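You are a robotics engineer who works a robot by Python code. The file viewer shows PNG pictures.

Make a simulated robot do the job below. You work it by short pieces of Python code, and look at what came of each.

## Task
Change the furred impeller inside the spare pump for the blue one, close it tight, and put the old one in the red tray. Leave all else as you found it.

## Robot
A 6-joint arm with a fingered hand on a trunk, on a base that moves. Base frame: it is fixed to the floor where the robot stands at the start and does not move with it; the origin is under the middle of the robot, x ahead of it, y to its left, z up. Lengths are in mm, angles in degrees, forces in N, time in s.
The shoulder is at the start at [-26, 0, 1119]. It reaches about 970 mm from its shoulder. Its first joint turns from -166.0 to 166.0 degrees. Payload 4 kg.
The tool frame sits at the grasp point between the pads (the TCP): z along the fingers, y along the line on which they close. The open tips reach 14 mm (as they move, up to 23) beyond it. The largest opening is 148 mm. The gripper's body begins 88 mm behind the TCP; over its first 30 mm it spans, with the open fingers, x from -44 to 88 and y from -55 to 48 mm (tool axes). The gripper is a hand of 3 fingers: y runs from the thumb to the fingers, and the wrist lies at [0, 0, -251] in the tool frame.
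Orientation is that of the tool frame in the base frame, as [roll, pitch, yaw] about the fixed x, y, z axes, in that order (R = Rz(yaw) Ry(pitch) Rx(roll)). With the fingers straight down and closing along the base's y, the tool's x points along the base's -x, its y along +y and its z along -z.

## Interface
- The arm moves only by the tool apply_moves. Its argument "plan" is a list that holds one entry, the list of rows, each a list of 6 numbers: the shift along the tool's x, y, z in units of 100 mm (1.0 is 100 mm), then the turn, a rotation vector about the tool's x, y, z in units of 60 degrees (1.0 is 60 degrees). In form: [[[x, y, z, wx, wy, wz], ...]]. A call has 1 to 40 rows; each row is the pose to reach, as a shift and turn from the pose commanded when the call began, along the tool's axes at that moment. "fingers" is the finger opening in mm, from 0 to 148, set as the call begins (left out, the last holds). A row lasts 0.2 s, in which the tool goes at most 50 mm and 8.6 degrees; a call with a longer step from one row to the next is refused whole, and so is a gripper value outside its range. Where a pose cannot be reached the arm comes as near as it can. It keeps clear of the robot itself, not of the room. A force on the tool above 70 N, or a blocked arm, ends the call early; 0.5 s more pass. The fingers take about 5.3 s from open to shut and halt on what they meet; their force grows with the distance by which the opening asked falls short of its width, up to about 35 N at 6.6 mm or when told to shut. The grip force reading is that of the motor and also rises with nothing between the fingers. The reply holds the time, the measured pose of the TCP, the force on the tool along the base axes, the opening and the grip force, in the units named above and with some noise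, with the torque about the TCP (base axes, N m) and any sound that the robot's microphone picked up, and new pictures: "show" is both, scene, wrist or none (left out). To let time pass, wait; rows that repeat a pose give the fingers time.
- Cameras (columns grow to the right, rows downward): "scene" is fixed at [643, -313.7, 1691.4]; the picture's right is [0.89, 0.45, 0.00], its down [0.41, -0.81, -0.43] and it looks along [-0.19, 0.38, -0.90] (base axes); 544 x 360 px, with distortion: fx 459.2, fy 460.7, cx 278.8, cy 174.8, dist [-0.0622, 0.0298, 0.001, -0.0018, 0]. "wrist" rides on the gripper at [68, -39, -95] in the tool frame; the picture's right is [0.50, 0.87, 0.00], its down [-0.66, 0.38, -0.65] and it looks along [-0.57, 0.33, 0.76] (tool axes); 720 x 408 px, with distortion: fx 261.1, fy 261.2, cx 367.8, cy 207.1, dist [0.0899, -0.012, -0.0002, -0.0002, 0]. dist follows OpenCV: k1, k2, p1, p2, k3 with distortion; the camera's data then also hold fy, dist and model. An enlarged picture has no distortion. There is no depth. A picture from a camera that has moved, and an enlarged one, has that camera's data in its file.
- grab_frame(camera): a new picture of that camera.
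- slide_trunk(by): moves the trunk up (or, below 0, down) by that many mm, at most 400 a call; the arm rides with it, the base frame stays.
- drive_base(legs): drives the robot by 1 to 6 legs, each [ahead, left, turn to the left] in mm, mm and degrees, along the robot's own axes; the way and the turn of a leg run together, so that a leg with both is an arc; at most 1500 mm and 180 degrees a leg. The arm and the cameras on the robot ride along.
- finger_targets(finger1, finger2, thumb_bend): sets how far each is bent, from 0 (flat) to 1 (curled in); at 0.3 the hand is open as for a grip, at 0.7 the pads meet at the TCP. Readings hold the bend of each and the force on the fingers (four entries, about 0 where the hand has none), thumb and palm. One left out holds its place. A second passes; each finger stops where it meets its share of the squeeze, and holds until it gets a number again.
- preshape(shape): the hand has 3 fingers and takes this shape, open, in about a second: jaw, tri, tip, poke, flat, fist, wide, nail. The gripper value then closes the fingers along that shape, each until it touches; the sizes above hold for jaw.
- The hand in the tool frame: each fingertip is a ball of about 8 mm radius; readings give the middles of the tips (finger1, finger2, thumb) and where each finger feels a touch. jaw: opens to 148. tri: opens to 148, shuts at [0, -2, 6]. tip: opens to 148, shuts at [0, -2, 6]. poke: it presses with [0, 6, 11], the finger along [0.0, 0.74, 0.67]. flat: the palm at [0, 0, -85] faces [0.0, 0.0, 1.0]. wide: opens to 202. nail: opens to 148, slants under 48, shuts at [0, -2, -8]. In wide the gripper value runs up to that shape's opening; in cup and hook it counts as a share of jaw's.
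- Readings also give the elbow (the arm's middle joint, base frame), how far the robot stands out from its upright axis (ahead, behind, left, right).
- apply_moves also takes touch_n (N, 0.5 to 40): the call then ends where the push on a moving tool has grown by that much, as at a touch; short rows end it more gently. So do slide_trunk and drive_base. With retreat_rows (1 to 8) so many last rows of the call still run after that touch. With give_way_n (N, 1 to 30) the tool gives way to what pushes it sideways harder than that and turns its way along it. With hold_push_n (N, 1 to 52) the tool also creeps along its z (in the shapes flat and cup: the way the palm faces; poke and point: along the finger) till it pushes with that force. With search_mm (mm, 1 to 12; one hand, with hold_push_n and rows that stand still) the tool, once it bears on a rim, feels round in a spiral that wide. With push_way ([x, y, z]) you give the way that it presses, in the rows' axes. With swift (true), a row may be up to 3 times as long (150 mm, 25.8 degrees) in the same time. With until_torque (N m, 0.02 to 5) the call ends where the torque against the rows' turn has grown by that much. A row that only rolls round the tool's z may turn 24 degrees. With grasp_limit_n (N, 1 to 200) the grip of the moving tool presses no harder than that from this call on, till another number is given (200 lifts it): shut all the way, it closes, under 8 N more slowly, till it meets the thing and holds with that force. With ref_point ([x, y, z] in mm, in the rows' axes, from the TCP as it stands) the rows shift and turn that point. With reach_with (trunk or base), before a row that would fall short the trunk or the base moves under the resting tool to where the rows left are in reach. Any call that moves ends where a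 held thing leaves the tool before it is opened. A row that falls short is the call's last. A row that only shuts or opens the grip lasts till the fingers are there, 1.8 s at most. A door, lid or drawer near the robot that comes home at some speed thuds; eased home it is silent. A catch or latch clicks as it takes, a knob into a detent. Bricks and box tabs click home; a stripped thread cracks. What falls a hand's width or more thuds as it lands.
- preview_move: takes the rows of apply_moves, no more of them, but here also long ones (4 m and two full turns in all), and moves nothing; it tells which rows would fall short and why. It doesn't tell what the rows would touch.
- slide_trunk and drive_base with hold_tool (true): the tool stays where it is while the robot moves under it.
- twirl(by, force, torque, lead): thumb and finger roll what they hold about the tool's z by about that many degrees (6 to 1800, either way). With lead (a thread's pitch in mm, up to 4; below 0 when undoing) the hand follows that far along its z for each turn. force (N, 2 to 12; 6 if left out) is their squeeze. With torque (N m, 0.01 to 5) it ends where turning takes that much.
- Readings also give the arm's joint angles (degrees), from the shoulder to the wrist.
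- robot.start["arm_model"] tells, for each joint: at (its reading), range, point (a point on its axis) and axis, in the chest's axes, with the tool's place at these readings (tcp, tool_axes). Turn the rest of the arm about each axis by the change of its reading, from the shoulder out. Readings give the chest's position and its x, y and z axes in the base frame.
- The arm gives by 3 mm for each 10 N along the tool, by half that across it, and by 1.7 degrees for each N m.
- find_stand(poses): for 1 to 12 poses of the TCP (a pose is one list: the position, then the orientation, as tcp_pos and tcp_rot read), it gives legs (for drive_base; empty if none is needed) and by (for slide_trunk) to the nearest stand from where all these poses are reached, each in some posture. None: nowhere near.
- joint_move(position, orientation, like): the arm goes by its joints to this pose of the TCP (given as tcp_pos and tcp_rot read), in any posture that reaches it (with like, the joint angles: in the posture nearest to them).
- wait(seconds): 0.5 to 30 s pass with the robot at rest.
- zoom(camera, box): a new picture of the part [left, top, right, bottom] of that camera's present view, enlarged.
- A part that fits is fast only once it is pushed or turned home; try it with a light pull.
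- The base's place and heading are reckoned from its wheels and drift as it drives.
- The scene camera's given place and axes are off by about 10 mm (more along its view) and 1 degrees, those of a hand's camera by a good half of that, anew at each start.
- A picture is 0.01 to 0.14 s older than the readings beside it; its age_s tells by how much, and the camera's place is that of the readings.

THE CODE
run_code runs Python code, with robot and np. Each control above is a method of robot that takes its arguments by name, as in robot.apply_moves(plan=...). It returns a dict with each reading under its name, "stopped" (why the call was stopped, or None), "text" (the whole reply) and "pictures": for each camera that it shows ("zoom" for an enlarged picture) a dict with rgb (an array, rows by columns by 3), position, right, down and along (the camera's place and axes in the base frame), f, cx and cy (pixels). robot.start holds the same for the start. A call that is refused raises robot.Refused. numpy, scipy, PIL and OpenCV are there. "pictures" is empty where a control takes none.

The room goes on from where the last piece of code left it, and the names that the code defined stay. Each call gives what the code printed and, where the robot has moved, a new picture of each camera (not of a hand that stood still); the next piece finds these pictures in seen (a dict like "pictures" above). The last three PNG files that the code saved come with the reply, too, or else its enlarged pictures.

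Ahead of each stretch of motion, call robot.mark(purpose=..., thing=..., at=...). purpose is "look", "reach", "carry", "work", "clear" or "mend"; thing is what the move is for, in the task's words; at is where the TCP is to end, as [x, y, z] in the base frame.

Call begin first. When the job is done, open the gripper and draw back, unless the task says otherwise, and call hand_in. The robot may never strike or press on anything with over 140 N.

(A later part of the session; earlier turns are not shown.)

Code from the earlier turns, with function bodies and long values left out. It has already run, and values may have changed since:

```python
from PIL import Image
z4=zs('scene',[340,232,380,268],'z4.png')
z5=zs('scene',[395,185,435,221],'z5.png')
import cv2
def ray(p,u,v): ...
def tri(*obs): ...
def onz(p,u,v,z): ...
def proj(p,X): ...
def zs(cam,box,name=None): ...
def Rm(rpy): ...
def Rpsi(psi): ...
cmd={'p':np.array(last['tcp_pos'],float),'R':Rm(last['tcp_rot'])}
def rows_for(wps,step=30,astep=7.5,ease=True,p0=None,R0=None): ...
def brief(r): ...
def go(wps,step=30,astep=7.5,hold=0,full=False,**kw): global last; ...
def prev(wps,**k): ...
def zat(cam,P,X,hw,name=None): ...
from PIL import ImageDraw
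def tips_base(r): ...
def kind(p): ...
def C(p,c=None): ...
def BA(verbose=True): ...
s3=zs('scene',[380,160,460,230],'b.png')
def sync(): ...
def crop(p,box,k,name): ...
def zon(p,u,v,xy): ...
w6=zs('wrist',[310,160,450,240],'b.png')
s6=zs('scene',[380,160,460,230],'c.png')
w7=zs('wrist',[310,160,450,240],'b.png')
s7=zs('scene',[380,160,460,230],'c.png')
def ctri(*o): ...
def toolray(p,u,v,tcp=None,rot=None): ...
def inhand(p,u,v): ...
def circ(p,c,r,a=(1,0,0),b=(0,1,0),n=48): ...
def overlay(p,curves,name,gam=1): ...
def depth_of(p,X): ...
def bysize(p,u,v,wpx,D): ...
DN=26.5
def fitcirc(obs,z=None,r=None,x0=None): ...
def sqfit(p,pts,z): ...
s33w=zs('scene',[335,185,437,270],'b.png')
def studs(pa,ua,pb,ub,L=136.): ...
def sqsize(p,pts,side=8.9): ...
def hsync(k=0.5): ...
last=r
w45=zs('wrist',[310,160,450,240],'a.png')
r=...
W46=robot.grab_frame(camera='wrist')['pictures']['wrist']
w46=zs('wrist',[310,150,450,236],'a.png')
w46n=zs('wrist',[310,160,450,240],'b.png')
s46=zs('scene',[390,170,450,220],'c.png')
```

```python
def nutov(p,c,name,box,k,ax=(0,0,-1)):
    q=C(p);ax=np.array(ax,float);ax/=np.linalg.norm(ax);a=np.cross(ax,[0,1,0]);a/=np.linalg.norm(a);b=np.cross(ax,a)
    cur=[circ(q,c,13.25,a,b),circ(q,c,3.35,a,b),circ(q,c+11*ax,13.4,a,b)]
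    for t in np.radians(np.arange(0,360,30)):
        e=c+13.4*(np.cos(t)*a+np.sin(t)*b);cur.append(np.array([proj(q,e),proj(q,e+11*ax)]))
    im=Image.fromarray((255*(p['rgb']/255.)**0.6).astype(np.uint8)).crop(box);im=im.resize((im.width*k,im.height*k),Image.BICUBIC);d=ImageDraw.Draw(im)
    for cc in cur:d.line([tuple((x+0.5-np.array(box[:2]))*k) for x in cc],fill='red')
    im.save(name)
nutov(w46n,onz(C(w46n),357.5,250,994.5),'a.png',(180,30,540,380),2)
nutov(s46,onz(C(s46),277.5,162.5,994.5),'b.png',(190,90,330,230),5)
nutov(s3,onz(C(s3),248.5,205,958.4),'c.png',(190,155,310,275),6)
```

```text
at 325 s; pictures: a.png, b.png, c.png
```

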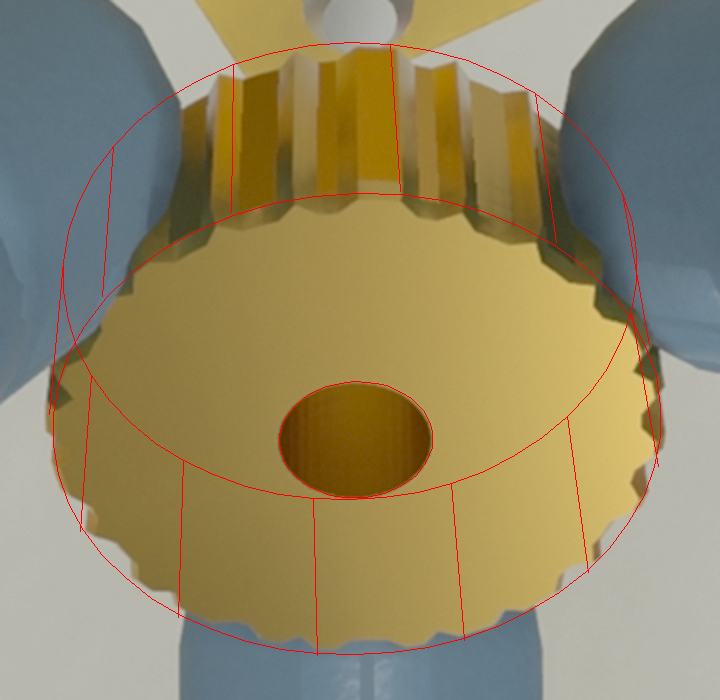

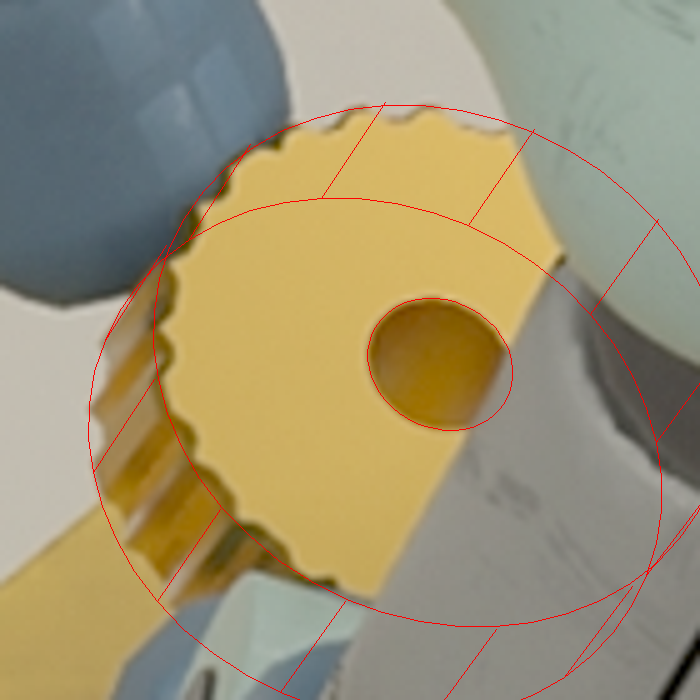

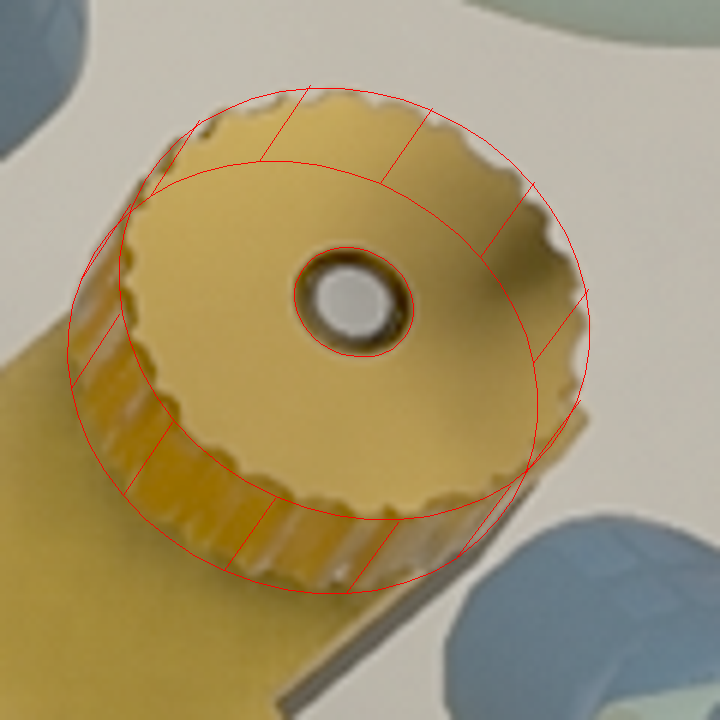

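```python
tg=np.array(last['tcp_pos'][:2])+[0.55,1.25]
hsync(0.7)
r=go([([tg[0],tg[1],990],5.9),([tg[0],tg[1],978],5.9)],step=4)
print(tg)
w47=zs('wrist',[310,150,450,236],'a.png')
s47=zs('scene',[390,170,450,220],'c.png')
```

```text
{'stopped': None, 'time_s': 326.3, 'tcp_pos': [727.5, 67.3, 977.0], 'tcp_rot': [180.0, 0.0, -174.1], 'ft_force': [1.1, -0.5, -0.6], 'torque': [-0.02, -0.03, 0.01], 'gripper_width': 19.4, 'grasp_force': 4.9, 'finger forces': [3.4, 5.4, 0.0, 0.0, 6.3, 0.0], 'fingertips': [[15.4, 10.0, 6.7], [-16.9, 9.0, 6.3], [0.9, -18.9, 6.9]], 'joint angles': [31.2, 37.7, 0.0, 73.9, 4.7, 61.7, -129.0]}
[727.45  66.25]
at 326 s; pictures: scene, wrist, a.png, c.png
```

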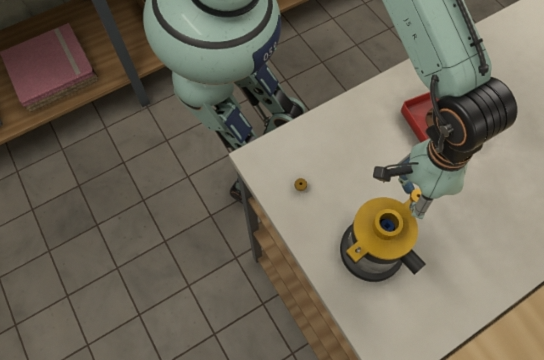

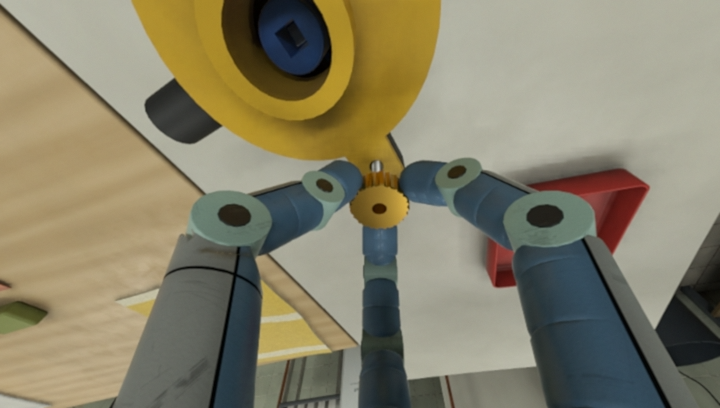

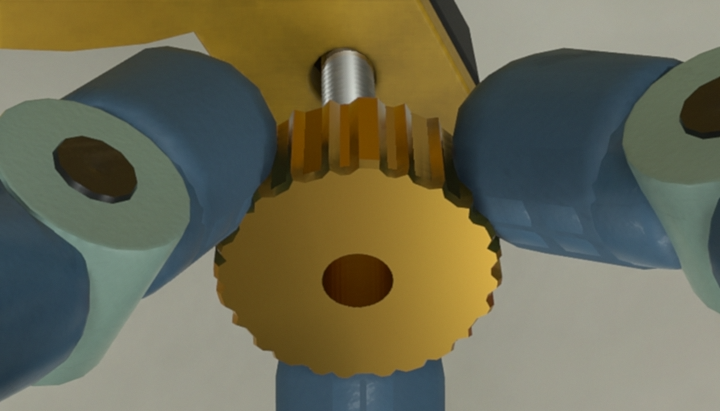

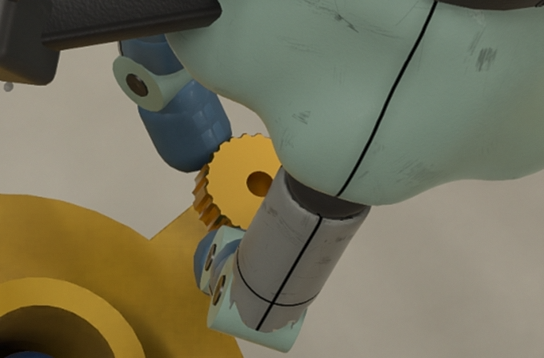

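```python
zt=last['tcp_pos'][2]+0.3
ns=onz(C(s47),260,184,zt);ss=onz(C(s33w),396.5,64,958.4);print('scene nut-stud',(ns-ss)[:2],'earlier',(onz(C(s46),277.5,162.5,994.5)-ss)[:2])
nw=onz(C(w47),357.5,280,zt)
o,d=ray(C(w47),348.5,92);n=np.array([-d[1],d[0]]);n/=np.linalg.norm(n);print('wrist lateral nut-stud',(nw[:2]-o[:2])@n,n,nw)
print('junction',onz(C(w47),194,32,942.4),onz(C(W46),348.5,144.5,942.4))
```

```text
scene nut-stud [-0.385  0.358] earlier [-0.338 -1.764]
wrist lateral nut-stud 0.09354079254664832 [-0.637  0.771] [729.101  66.631 977.3  ]
junction [734.042  48.421 942.4  ] [735.537  47.861 942.4  ]
at 326 s; pictures: none, as the robot has not moved
```

```python
sync()
tg=cmd['p'][:2]+[0.4,-0.5]
r=go([([tg[0],tg[1],976],5.9),([tg[0],tg[1],960],5.9)],step=1.0,touch_n=2,full=True)
w48=zs('wrist',[310,160,450,240],'a.png')
s48=zs('scene',[390,170,450,220],'c.png')
```

```text
time_s: 330.6
tcp_pos: [728.0, 67.3, 961.6]
tcp_rot: [180.0, 0.0, -174.1]
ft_force: [-0.4, 0.5, -0.8]
torque: [-0.02, 0.01, -0.01]
gripper_width: 19.3
grasp_force: 5.3
shape: tip
bend: [0.64, 0.64, 0.65]
finger forces: [3.4, 5.8, 0.1, 0.1, 6.3, 0.0]
fingertips: [[15.4, 10.0, 6.7], [-16.9, 9.0, 6.3], [0.9, -18.9, 6.9]]
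touch: [[11.3, 5.3, 6.6], [-11.0, 4.8, 6.3], [-0.2, -13.3, 7.4]]
joint angles: [31.1, 38.8, 0.0, 74.6, 4.7, 59.9, -129.0]
elbow: [458.5, 237.0, 1351.9]
joints allow a turn about the tool's z of: [300.0, -40.0]
trunk travel left (down, up): [-269.0, 47.0]
robot x, y, heading: [223.0, 375.3, 0.4]
stands out: [560.0, 282.0, 357.0, 375.0]
chest position: [169.0, 373.6, 1123.6]
chest axes: [[0.9904, 0.0011, -0.1381], [-0.0011, 1.0, 0.0], [0.1381, 0.0002, 0.9904]]
stopped in row 19: the force on the tool changed by as much as was asked; the commanded pose now lies on the row's line, as far along as the tool got
at 331 s; pictures: scene, wrist, a.png, c.png
```

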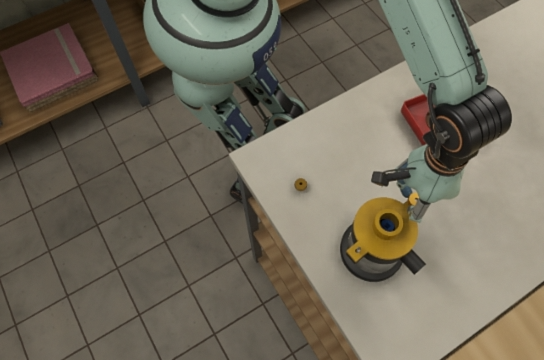

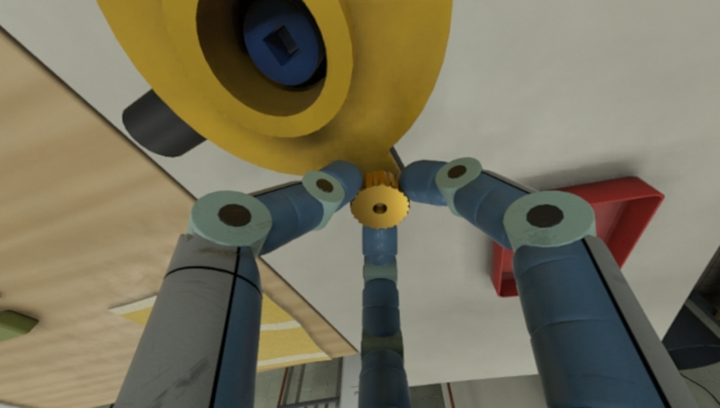

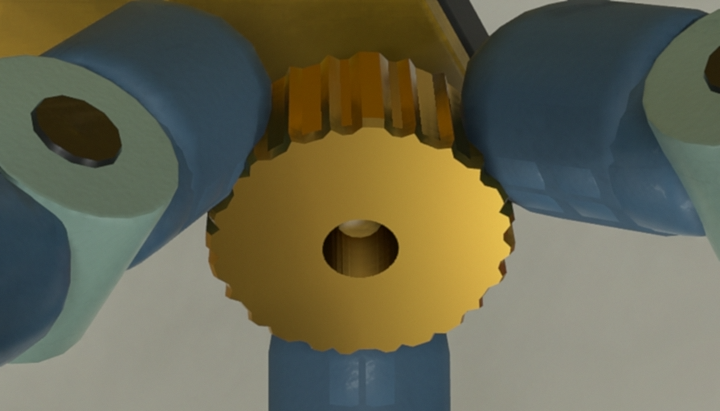

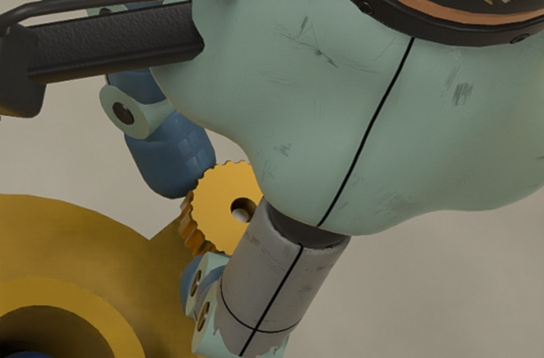

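```python
robot.mark(purpose="work",thing="first cover nut of the pump",at=[728,67,958])
r=robot.twirl(by=1260,lead=1.0,force=5,torque=0.15);last=r;print(r['text'])
w49=zs('wrist',[310,160,450,240],'a.png')
s49=zs('scene',[380,160,460,230],'c.png')
```

```text
time_s: 388.8
tcp_pos: [727.8, 67.9, 957.8]
tcp_rot: [179.7, -0.1, 4.7]
ft_force: [0.0, 0.4, 0.7]
mean force: [0.24, -0.23, -0.25]
torque: [0.0, 0.02, -0.01]
gripper_width: 28.1
grasp_force: 0.1
shape: tip
bend: [0.62, 0.63, 0.63]
finger forces: [0.0, 0.1, 0.0, 0.0, 0.0, 0.0]
fingertips: [[20.4, 11.6, 6.2], [-18.8, 11.1, 5.7], [0.7, -22.7, 6.6]]
joint angles: [31.0, 39.1, 0.0, 75.0, 4.5, 59.1, 52.2]
elbow: [459.7, 238.9, 1353.3]
trunk travel left (down, up): [-269.0, 47.0]
robot x, y, heading: [223.0, 375.3, 0.4]
stands out: [594.0, 282.0, 357.0, 363.0]
chest position: [168.9, 373.6, 1123.6]
chest axes: [[0.9904, 0.0011, -0.138], [-0.0011, 1.0, 0.0], [0.138, 0.0002, 0.9904]]
fingers rolled: 1260.0
strokes: 8
at 389 s; pictures: scene, wrist, a.png, c.png
```

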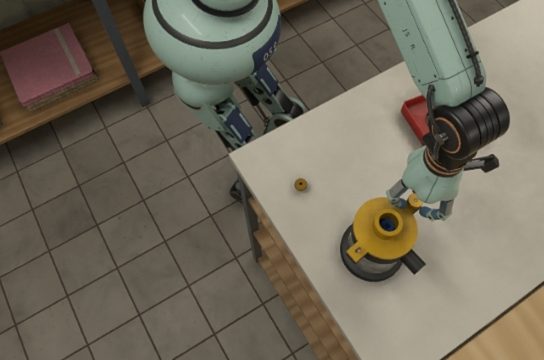

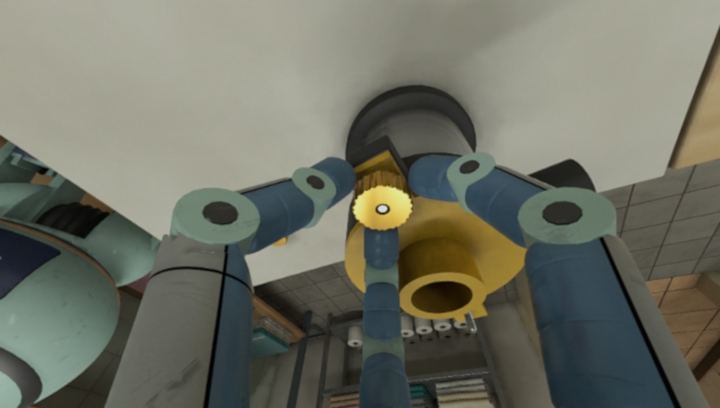

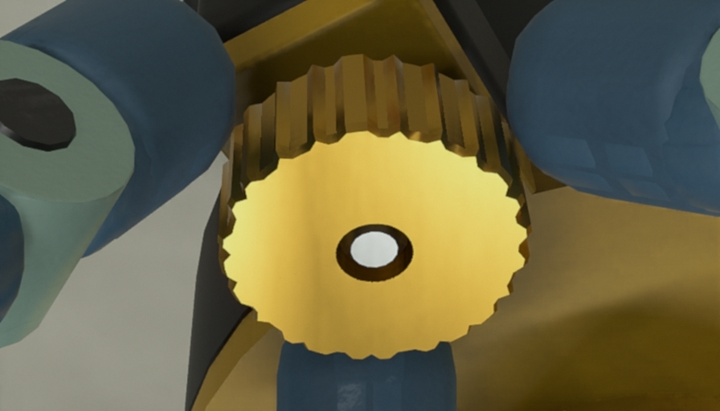

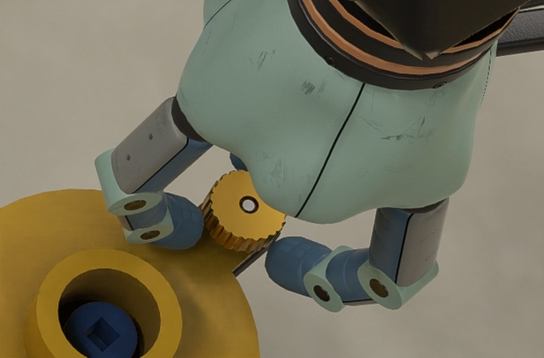

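```python
r=robot.twirl(by=540,lead=0.6,force=10,torque=0.3);last=r;print(r['text'])
w50=zs('wrist',[310,160,450,240],'a.png')
s50=zs('scene',[335,185,437,270],'c.png')
w50c=zs('wrist',[352,192,412,226],'b.png')
```

```text
time_s: 444.9
tcp_pos: [732.9, 62.2, 971.8]
tcp_rot: [-179.7, 0.9, -12.8]
ft_force: [0.0, 1.4, -0.5]
mean force: [0.65, 1.64, 1.14]
torque: [-0.03, 0.05, -0.06]
gripper_width: 5.1
grasp_force: 35.6
shape: tip
bend: [0.71, 0.61, 0.7]
finger forces: [29.3, 30.5, 0.0, 0.0, 34.2, 0.0]
fingertips: [[5.2, 3.4, 5.4], [-21.1, 13.3, 6.0], [0.0, -6.1, 6.8]]
touch: [[2.4, 6.0, 12.0], [-20.1, 12.8, 14.6], [-1.9, -6.2, 13.1]]
joint angles: [31.3, 39.9, 0.0, 71.0, 4.5, 63.4, 69.7]
elbow: [463.8, 233.8, 1347.5]
trunk travel left (down, up): [-269.0, 47.0]
robot x, y, heading: [223.0, 375.3, 0.4]
stands out: [612.0, 282.0, 357.0, 370.0]
chest position: [169.0, 373.7, 1123.6]
chest axes: [[0.9904, 0.001, -0.1381], [-0.0011, 1.0, -0.0001], [0.1381, 0.0003, 0.9904]]
fingers rolled: 350.0
strokes: 7
stopped: the grip shut on nothing
at 445 s; pictures: scene, wrist, a.png, c.png, b.png
```

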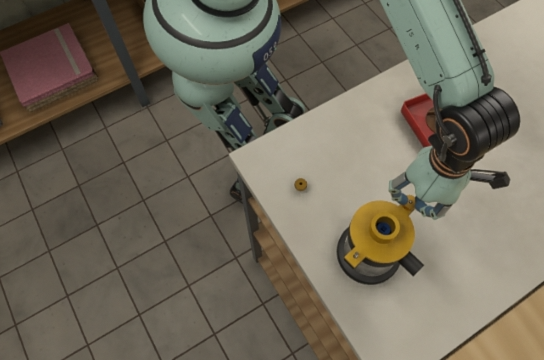

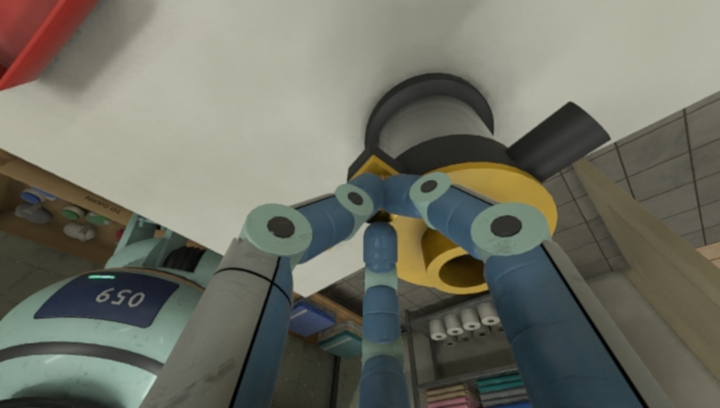

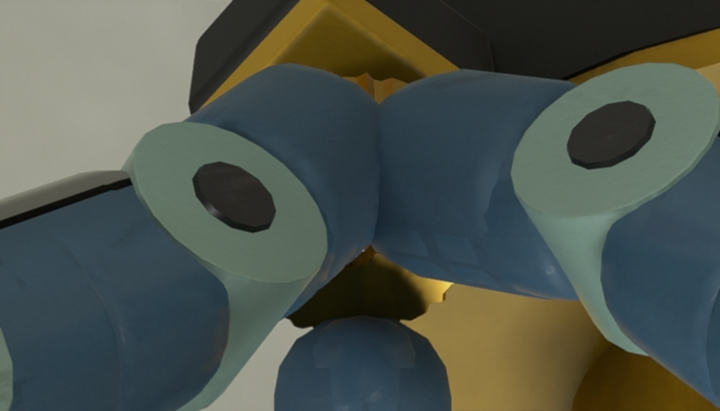

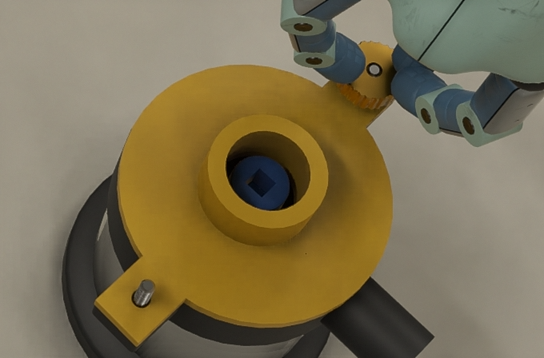

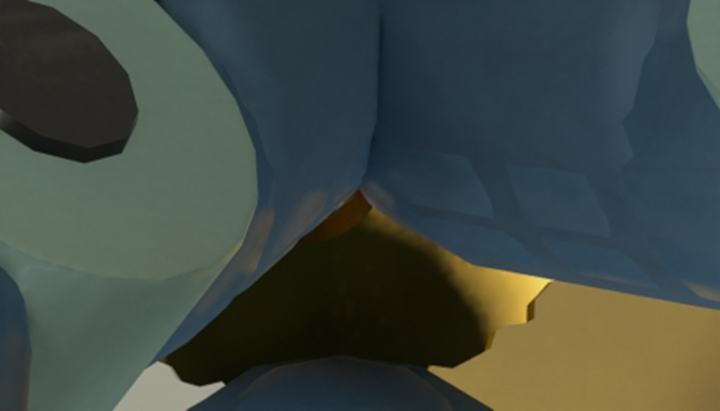

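```python
s51=zs('scene',[390,187,430,223],'a.png')
s51b=zs('scene',[330,225,390,279],'b.png')
s51c=zs('scene',[325,180,445,290],'c.png')
```

```text
at 445 s; pictures: a.png, b.png, c.png
```

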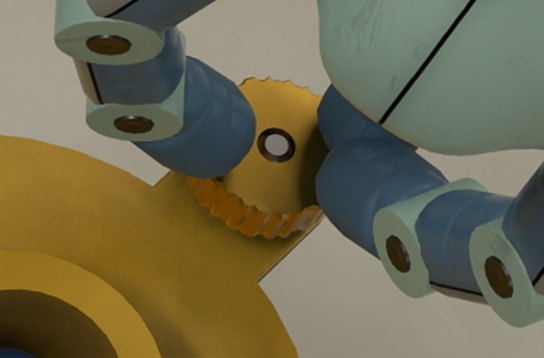

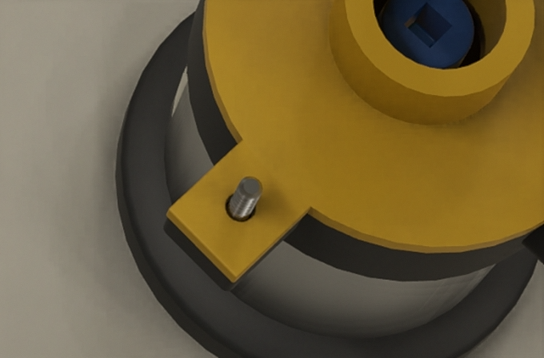

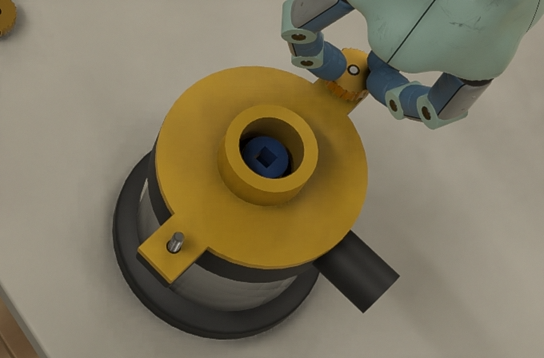

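```python
def edgefit(p,c,r0,r1,sign,ch=None):
    from scipy.ndimage import map_coordinates,gaussian_filter1d
    im=p['rgb'].astype(float);g=im[...,ch] if ch is not None else im.mean(2)
    pts=[]
    for t in np.radians(np.arange(0,360,4)):
        rs=np.arange(r0,r1,0.1);v=map_coordinates(g,[c[1]+rs*np.sin(t),c[0]+rs*np.cos(t)],order=1)
        dv=gaussian_filter1d(v,6,order=1)*sign;k=rs[np.argmax(dv)];pts.append([c[0]+k*np.cos(t),c[1]+k*np.sin(t)])
    pts=np.array(pts,np.float32)
    for _ in range(3):
        e=cv2.fitEllipse(pts);a=np.radians(e[2]);d=pts-np.array(e[0]);x=d@[np.cos(a),np.sin(a)];y=d@[-np.sin(a),np.cos(a)]
        er=np.abs(np.hypot(x/(e[1][0]/2),y/(e[1][1]/2))-1);pts=pts[er<=np.percentile(er,90)]
    return np.array(e[0]),np.array(e[1])
def proud(p,c,rs,rh):
    s,ss=edgefit(p,c,rs*0.6,rs*1.25,-1,2);h,hs=edgefit(p,c,rh*0.7,rh*1.3,1,0)
    X=onz(C(p),*h,958.4);e=proj(C(p),X+[0,0,1])-proj(C(p),X)
    return round(float((s-h)@e/(e@e)),3),(s-h).round(2),ss.round(1),hs.round(1),X
print('start',proud(z5,(279,151),11.5,19))
print('now',proud(s51,(276,145),11.5,19))
print('A start',proud(z4,(263,158),12,20))
print('w49',proud(w49,(374.5,251),24,38))
print('A now',onz(C(s51b),250,187,958.4),'was',onz(C(s33w),156.5,265,958.4))
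crop(z5,(249,121,309,181),10,'a.png');crop(s51,(246,115,306,175),10,'b.png')
```

```text
start (0.077, array([ 0.1 , -0.18]), array([20.7, 24. ]), array([33.6, 39.4]), array([728.69 ,  66.793, 958.4  ]))
now (0.262, array([ 0.38, -0.58]), array([20.7, 24.1]), array([33.7, 39.2]), array([721.296,  60.15 , 958.4  ]))
A start (0.087, array([ 0.04, -0.18]), array([22.8, 24.7]), array([37.5, 40.8]), array([672.965, -56.6  , 958.4  ]))
w49 (-0.444, array([-0.24, -3.34]), array([35.8, 47.5]), array([57.7, 77.1]), array([727.598,  65.682, 958.4  ]))
A now [672.879 -66.676 958.4  ] was [672.902 -57.158 958.4  ]
at 445 s; pictures: a.png, b.png
```

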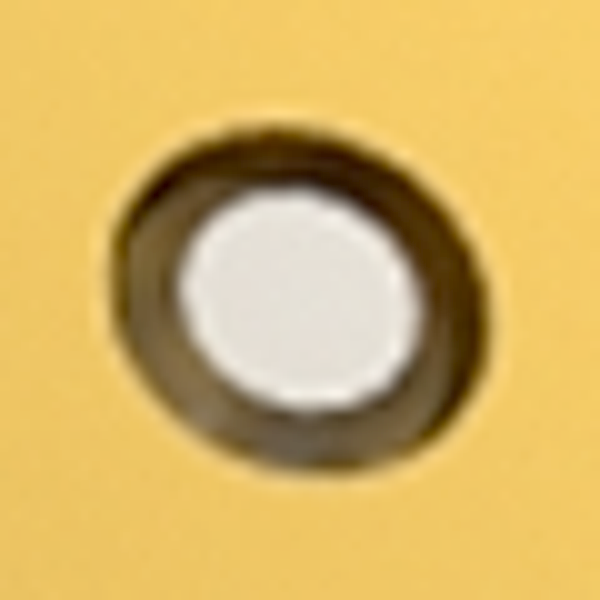

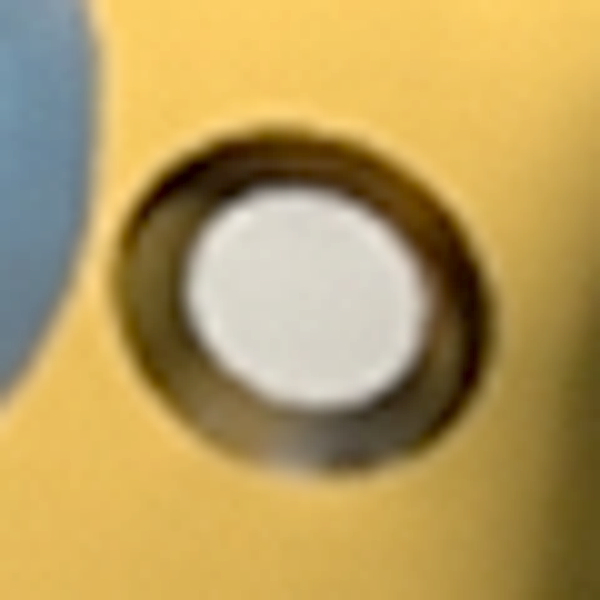

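```python
robot.mark(purpose="clear",thing="first cover nut of the pump",at=[733,62,1005])
sync()
r=go([(cmd['p']+[0,0,14],cmd['R'])],step=7,fingers=38,grasp_limit_n=5)
s52=zs('scene',[390,187,430,223],'b.png')
robot.mark(purpose="reach",thing="second cover nut of the pump",at=[512.6,69.2,816])
r=go([([731,62,1012],-188),([512.8,69.4,1000],-125),([512.8,69.4,875],-95),([512.8,69.4,845],-95)],step=35)
W53=robot.grab_frame(camera='wrist')['pictures']['wrist']
w53=zat('wrist',C(W53),[512.8,69.4,811],70,'a.png')
s53=zs('scene',[330,187,432,272],'c.png')
s53b=zs('scene',[390,187,430,223]);print(proud(s53b,(276,145),11.5,19))
```

```text
{'stopped': None, 'time_s': 446.0, 'tcp_pos': [732.4, 60.4, 984.6], 'tcp_rot': [-179.8, 0.8, -12.8], 'ft_force': [-0.6, 0.1, 0.2], 'torque': [-0.01, 0.02, 0.0], 'gripper_width': 37.4, 'grasp_force': 0.0, 'finger forces': [0.1, 0.1, 0.0, 0.0, 0.0, 0.1], 'fingertips': [[24.3, 13.3, 6.5], [-23.1, 13.3, 6.5], [-0.1, -27.5, 5.7]], 'joint angles': [31.5, 39.1, 0.0, 70.1, 4.5, 65.0, 69.5]}
{'stopped': None, 'time_s': 449.5, 'tcp_pos': [511.7, 67.6, 843.9], 'tcp_rot': [-179.8, 0.4, 85.0], 'ft_force': [-0.2, 1.0, -1.2], 'torque': [0.04, 0.0, 0.03], 'gripper_width': 37.3, 'grasp_force': 0.1, 'finger forces': [0.0, 0.0, 0.0, 0.1, 0.0, 0.0], 'fingertips': [[24.3, 13.3, 6.5], [-23.1, 13.3, 6.5], [-0.1, -27.5, 5.7]], 'joint angles': [44.3, 31.9, 0.0, 117.7, 12.1, 25.1, -50.0]}
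(0.131, array([ 0.16, -0.31]), array([20.7, 23.9]), array([33.7, 39.3]), array([721.323,  60.227, 958.4  ]))
at 449 s; pictures: scene, wrist, b.png, a.png, c.png
```

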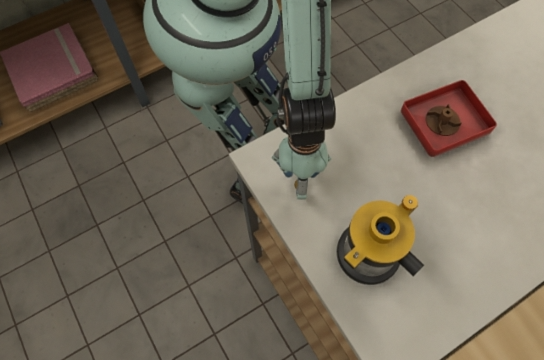

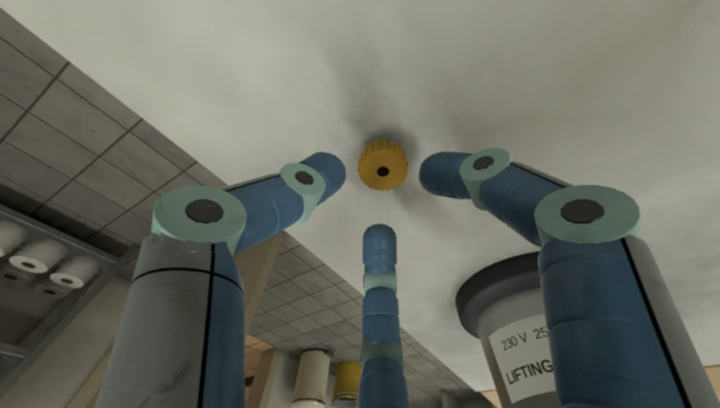

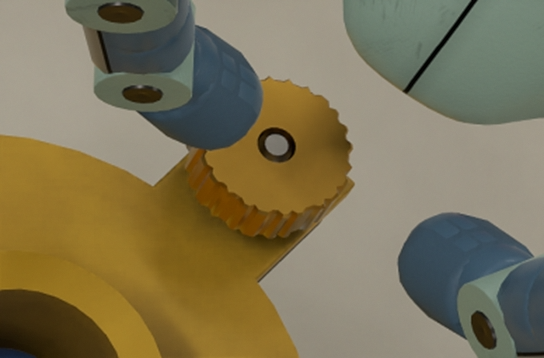

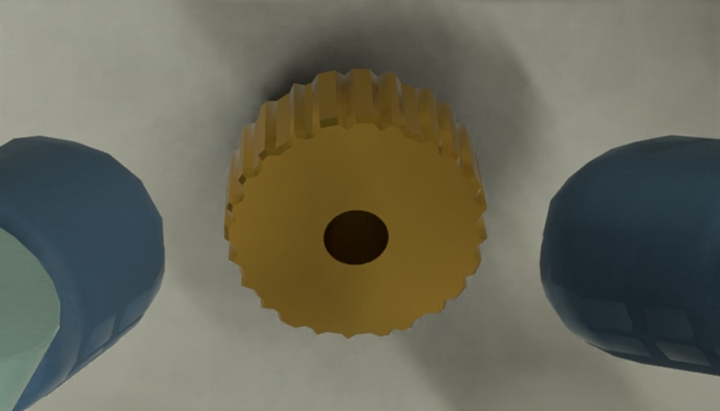

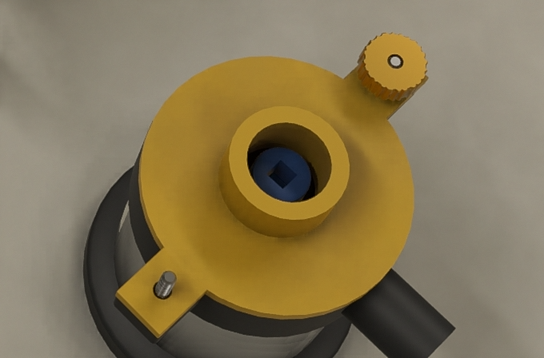

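```python
X,_=bysize(w53,356,237,260,DN);c=onz(C(w53),356,237,816.5);print(X,c)
hsync()
r=go([([c[0],c[1],816.6],-95)],step=12)
w54a=zs('wrist',[310,160,450,240],'b.png')
r=go([(cmd['p'],cmd['R'])],hold=3,fingers=0,grasp_limit_n=5)
w54=zs('wrist',[310,160,450,240],'a.png')
```

```text
[512.341  69.162 817.091] [512.534  68.831 816.5  ]
{'stopped': None, 'time_s': 450.6, 'tcp_pos': [512.8, 68.1, 816.3], 'tcp_rot': [179.9, 0.2, 84.9], 'ft_force': [-0.1, -0.4, 0.5], 'torque': [0.03, -0.03, 0.02], 'gripper_width': 37.3, 'grasp_force': 0.1, 'finger forces': [0.0, 0.0, 0.0, 0.0, 0.0, 0.0], 'fingertips': [[24.3, 13.3, 6.5], [-23.1, 13.3, 6.5], [-0.1, -27.5, 5.7]], 'joint angles': [44.1, 35.6, 0.0, 117.2, 15.1, 21.9, -52.8]}
{'stopped': None, 'time_s': 452.4, 'tcp_pos': [512.8, 68.1, 816.4], 'tcp_rot': [179.9, 0.2, 84.9], 'ft_force': [0.8, -1.4, 1.0], 'torque': [-0.01, -0.01, 0.0], 'gripper_width': 21.6, 'grasp_force': 4.7, 'finger forces': [5.2, 4.4, 0.0, 0.0, 4.5, 0.1], 'fingertips': [[17.3, 10.0, 5.9], [-15.4, 9.5, 5.5], [0.3, -18.5, 6.3]], 'joint angles': [44.1, 35.6, 0.0, 117.3, 15.1, 21.8, -52.8]}
at 452 s; pictures: scene, wrist, b.png, a.png
```

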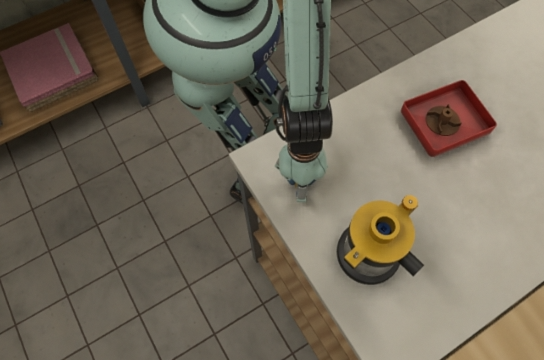

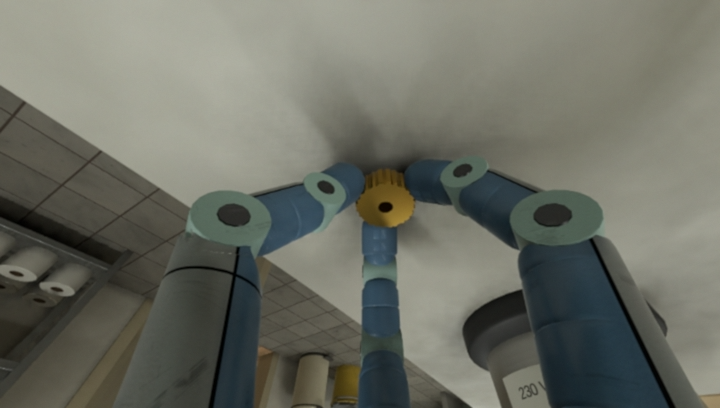

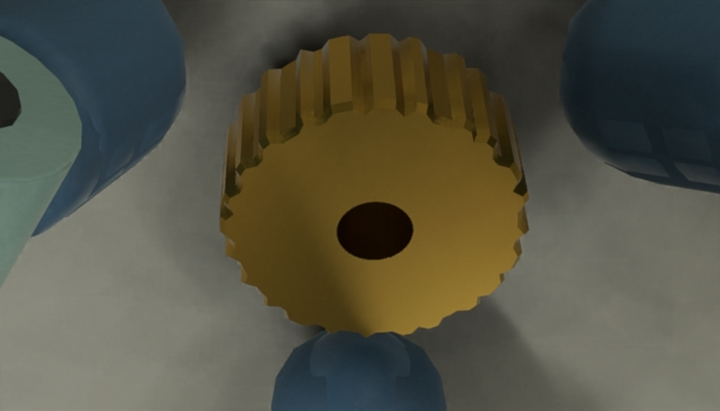

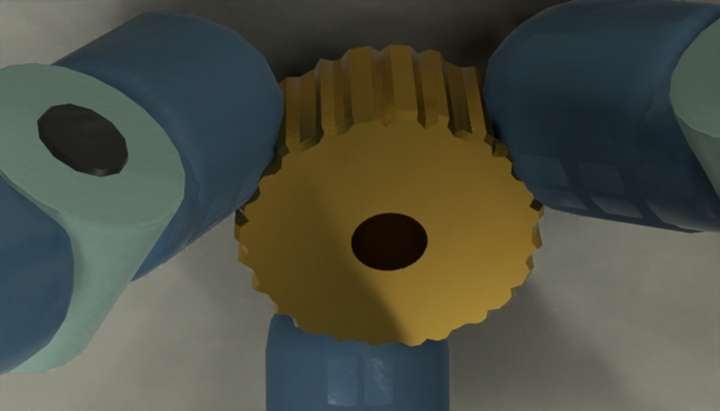

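```python
robot.mark(purpose="carry",thing="second cover nut of the pump",at=[671,-67,962])
hsync()
r=go([(cmd['p']+[0,0,12],-95)],step=6)
if not r['stopped'] and r['gripper_width']>18:
    r=go([([518,66,1008],-95),([671,-67.3,1010],-95),([671,-67.3,995],-95)],step=28,hold=1)
W55=robot.grab_frame(camera='wrist')['pictures']['wrist']
w55=zs('wrist',[310,140,450,236],'a.png')
w55n=zs('wrist',[310,160,450,240],'b.png')
s55=zs('scene',[330,225,390,279],'c.png')
```

```text
{'stopped': None, 'time_s': 453.5, 'tcp_pos': [512.6, 68.6, 828.5], 'tcp_rot': [179.9, 0.2, 84.9], 'ft_force': [0.0, -0.7, -0.4], 'torque': [-0.04, -0.06, -0.05], 'gripper_width': 21.6, 'grasp_force': 5.0, 'finger forces': [5.2, 4.4, 0.0, 0.1, 4.6, 0.1], 'fingertips': [[17.3, 10.0, 5.9], [-15.4, 9.5, 5.5], [0.3, -18.5, 6.3]], 'joint angles': [44.2, 33.9, 0.0, 117.7, 14.4, 23.1, -52.0]}
{'stopped': None, 'time_s': 456.9, 'tcp_pos': [670.5, -67.3, 994.8], 'tcp_rot': [180.0, -0.3, 85.0], 'ft_force': [0.9, -0.6, -1.2], 'torque': [0.03, -0.01, -0.01], 'gripper_width': 22.1, 'grasp_force': 5.0, 'finger forces': [5.3, 4.4, 0.0, 0.1, 4.7, 0.1], 'fingertips': [[17.6, 9.9, 6.5], [-15.7, 9.1, 5.4], [0.3, -18.5, 6.3]], 'joint angles': [44.6, 44.0, 0.0, 61.0, 6.2, 69.6, -41.4]}
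at 457 s; pictures: scene, wrist, a.png, b.png, c.png
```

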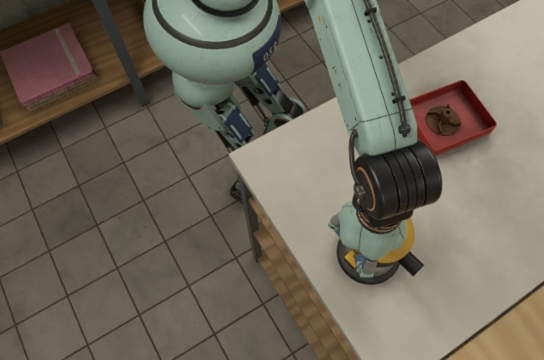

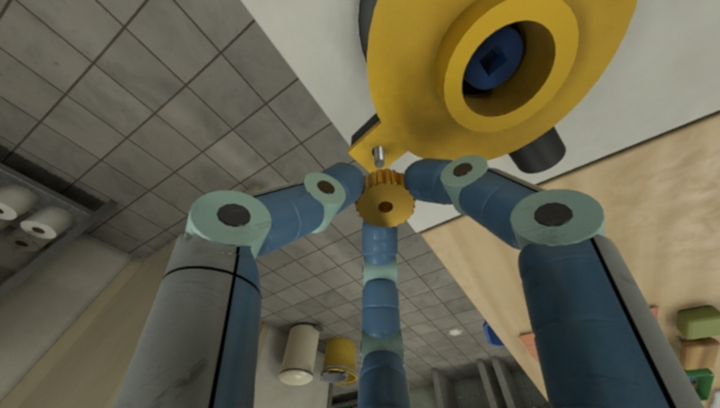

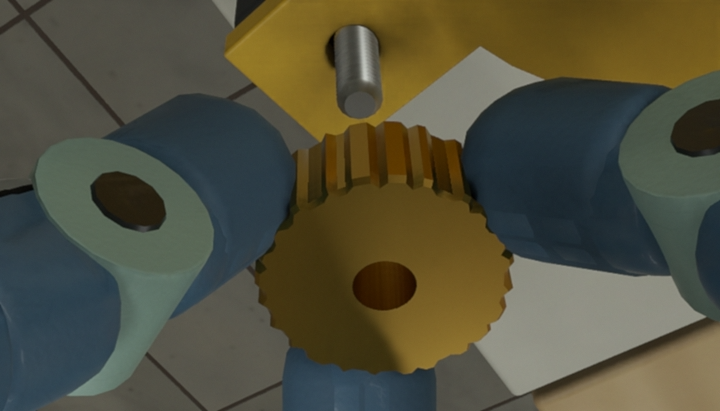

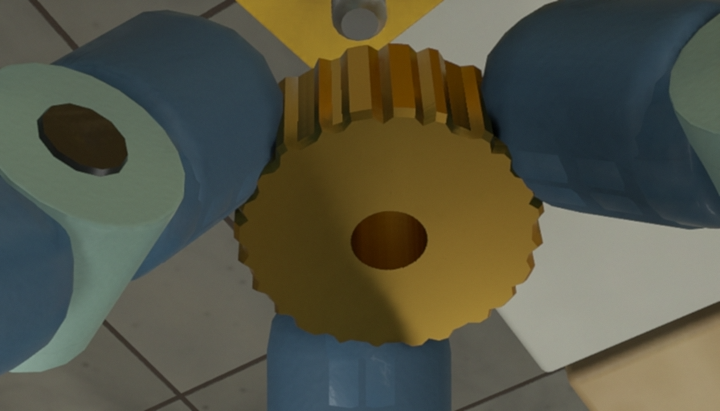

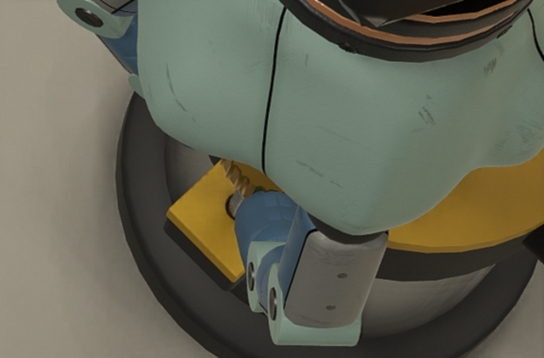

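```python
zt=last['tcp_pos'][2]+0.4
nw=onz(C(w55n),389,240,zt);sw=onz(C(w55),359.5,105,958.4);print(nw,sw,bysize(w55n,389,240,303,DN)[0])
print('neck',fitcirc([(W55,[(441,75),(577,35),(484,132),(560,100),(460,16)])],r=23.96,x0=[697,-3,967,24]))
nutov(w55n,nw,'a.png',(210,20,570,370),2)
nutov(w54a,onz(C(w54a),375,230.5,816.7),'b.png',(195,15,555,365),2)
print(C(w55)['right'],C(w55)['along'])
```

```text
[671.492 -66.67  995.2  ] [670.374 -67.766 958.4  ] [671.721 -67.054 994.673]
neck (array([688.252,  -4.173, 977.137,  24.   ]), np.float64(2.4622409792630826))
[ 0.905  0.426 -0.005] [ 0.272 -0.586 -0.763]
at 457 s; pictures: a.png, b.png
```

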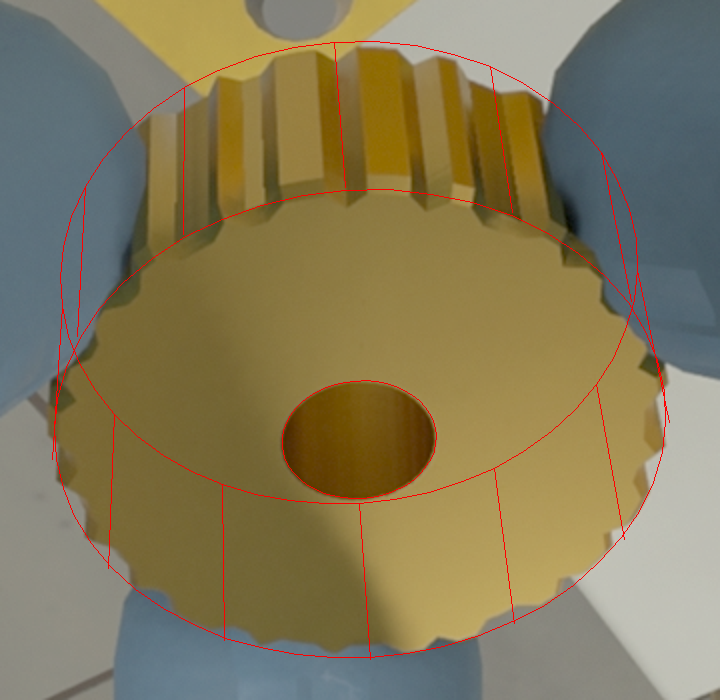

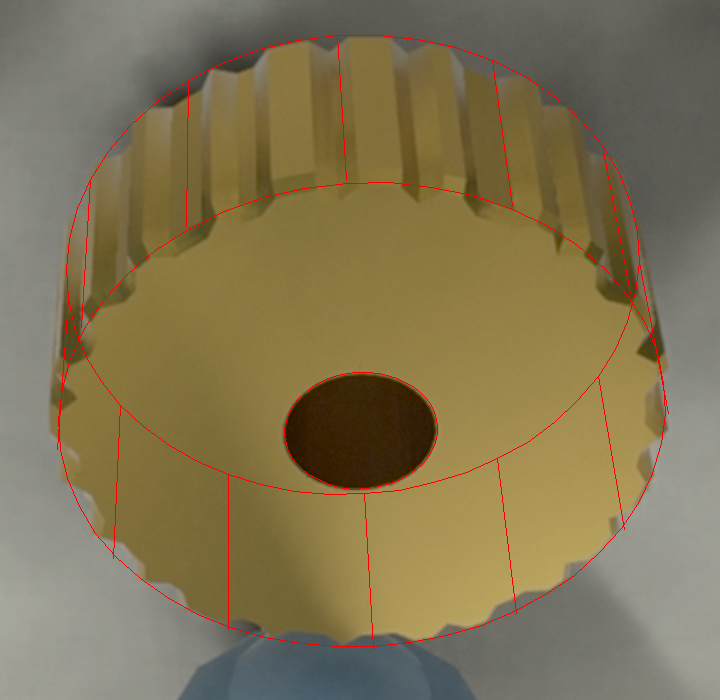

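```python
tg=np.array(last['tcp_pos'][:2])+[-1.2,-1.0];print(tg)
J55=onz(C(w55),481,46,942.4)
hsync(0.5)
r=go([([tg[0],tg[1],990],-95),([tg[0],tg[1],978],-95)],step=4)
w56=zs('wrist',[310,140,450,236],'a.png')
```

```text
[669.3 -68.3]
{'stopped': None, 'time_s': 458.6, 'tcp_pos': [670.0, -69.9, 977.5], 'tcp_rot': [180.0, -0.3, 85.0], 'ft_force': [0.6, -0.1, -0.7], 'torque': [-0.01, 0.02, -0.04], 'gripper_width': 22.1, 'grasp_force': 4.8, 'finger forces': [5.4, 4.3, 0.0, 0.0, 4.8, 0.0], 'fingertips': [[17.6, 9.9, 6.5], [-15.7, 9.1, 5.4], [0.3, -18.5, 6.3]], 'joint angles': [44.7, 44.9, 0.0, 62.3, 6.3, 67.5, -41.8]}
at 459 s; pictures: scene, wrist, a.png
```

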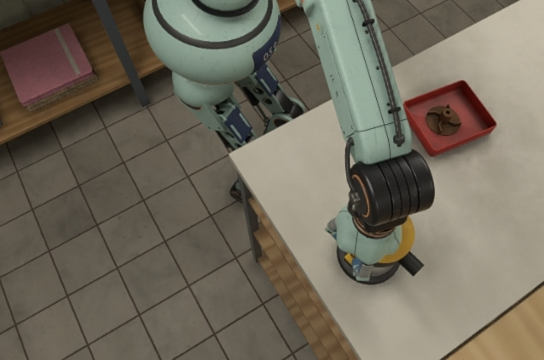

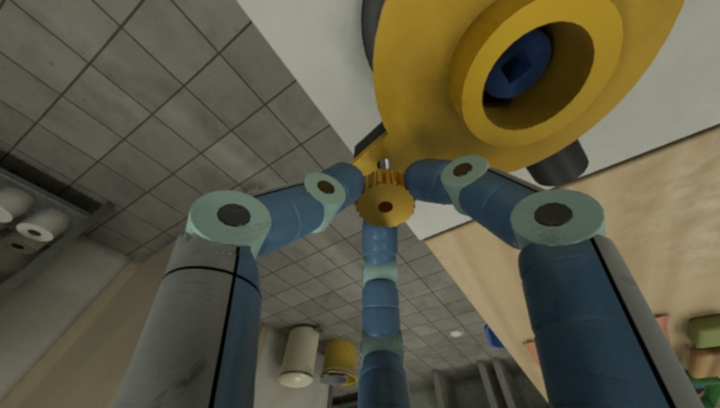

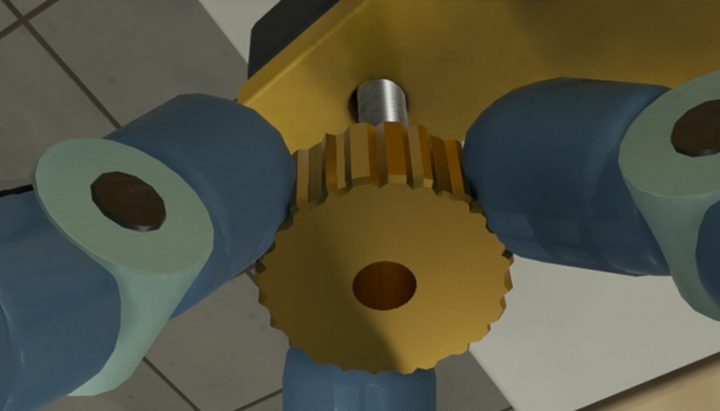

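```python
d1=onz(C(w56),381,79,942.4)-onz(C(w55),355.5,25,942.4);d2=onz(C(w56),237,99,942.4)-onz(C(w55),224,55,942.4)
nw=onz(C(w56),384.5,285.5,last['tcp_pos'][2]+0.3)
off=(sw+(d1+d2)/2-nw)[:2];print(d1,d2,off)
if np.linalg.norm(off)<3:
    sync()
    tg=cmd['p'][:2]+0.8*off
    r=go([([tg[0],tg[1],976.5],-95),([tg[0],tg[1],960],-95)],step=1.0,touch_n=2,full=True)
    w57=zs('wrist',[310,160,450,240],'a.png')
```

```text
[1.372 1.508 0.   ] [0.724 3.128 0.   ] [0.312 2.354]
time_s: 462.8
tcp_pos: [668.6, -66.2, 962.1]
tcp_rot: [-179.9, 0.4, 84.9]
ft_force: [0.0, 0.6, -2.1]
torque: [0.03, 0.02, 0.0]
gripper_width: 21.7
grasp_force: 4.8
shape: tip
bend: [0.63, 0.65, 0.64]
finger forces: [5.1, 4.0, 0.1, 0.0, 4.1, 0.0]
fingertips: [[17.2, 10.9, 5.9], [-16.2, 8.9, 5.9], [0.6, -17.9, 6.2]]
touch: [[12.2, 8.4, 6.2], [-10.0, 6.7, 6.2], [2.9, -11.5, 6.8]]
joint angles: [44.2, 45.3, 0.0, 63.9, 5.7, 65.0, -41.2]
elbow: [440.7, 170.7, 1321.8]
joints allow a turn about the tool's z of: [210.0, -130.0]
trunk travel left (down, up): [-269.0, 47.0]
robot x, y, heading: [223.0, 375.3, 0.4]
stands out: [501.0, 282.0, 356.0, 501.0]
chest position: [169.0, 373.5, 1123.6]
chest axes: [[0.9904, 0.0011, -0.1381], [-0.0011, 1.0, 0.0001], [0.1381, 0.0, 0.9904]]
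stopped in row 19: the force on the tool changed by as much as was asked; the commanded pose now lies on the row's line, as far along as the tool got
at 463 s; pictures: scene, wrist, a.png
```

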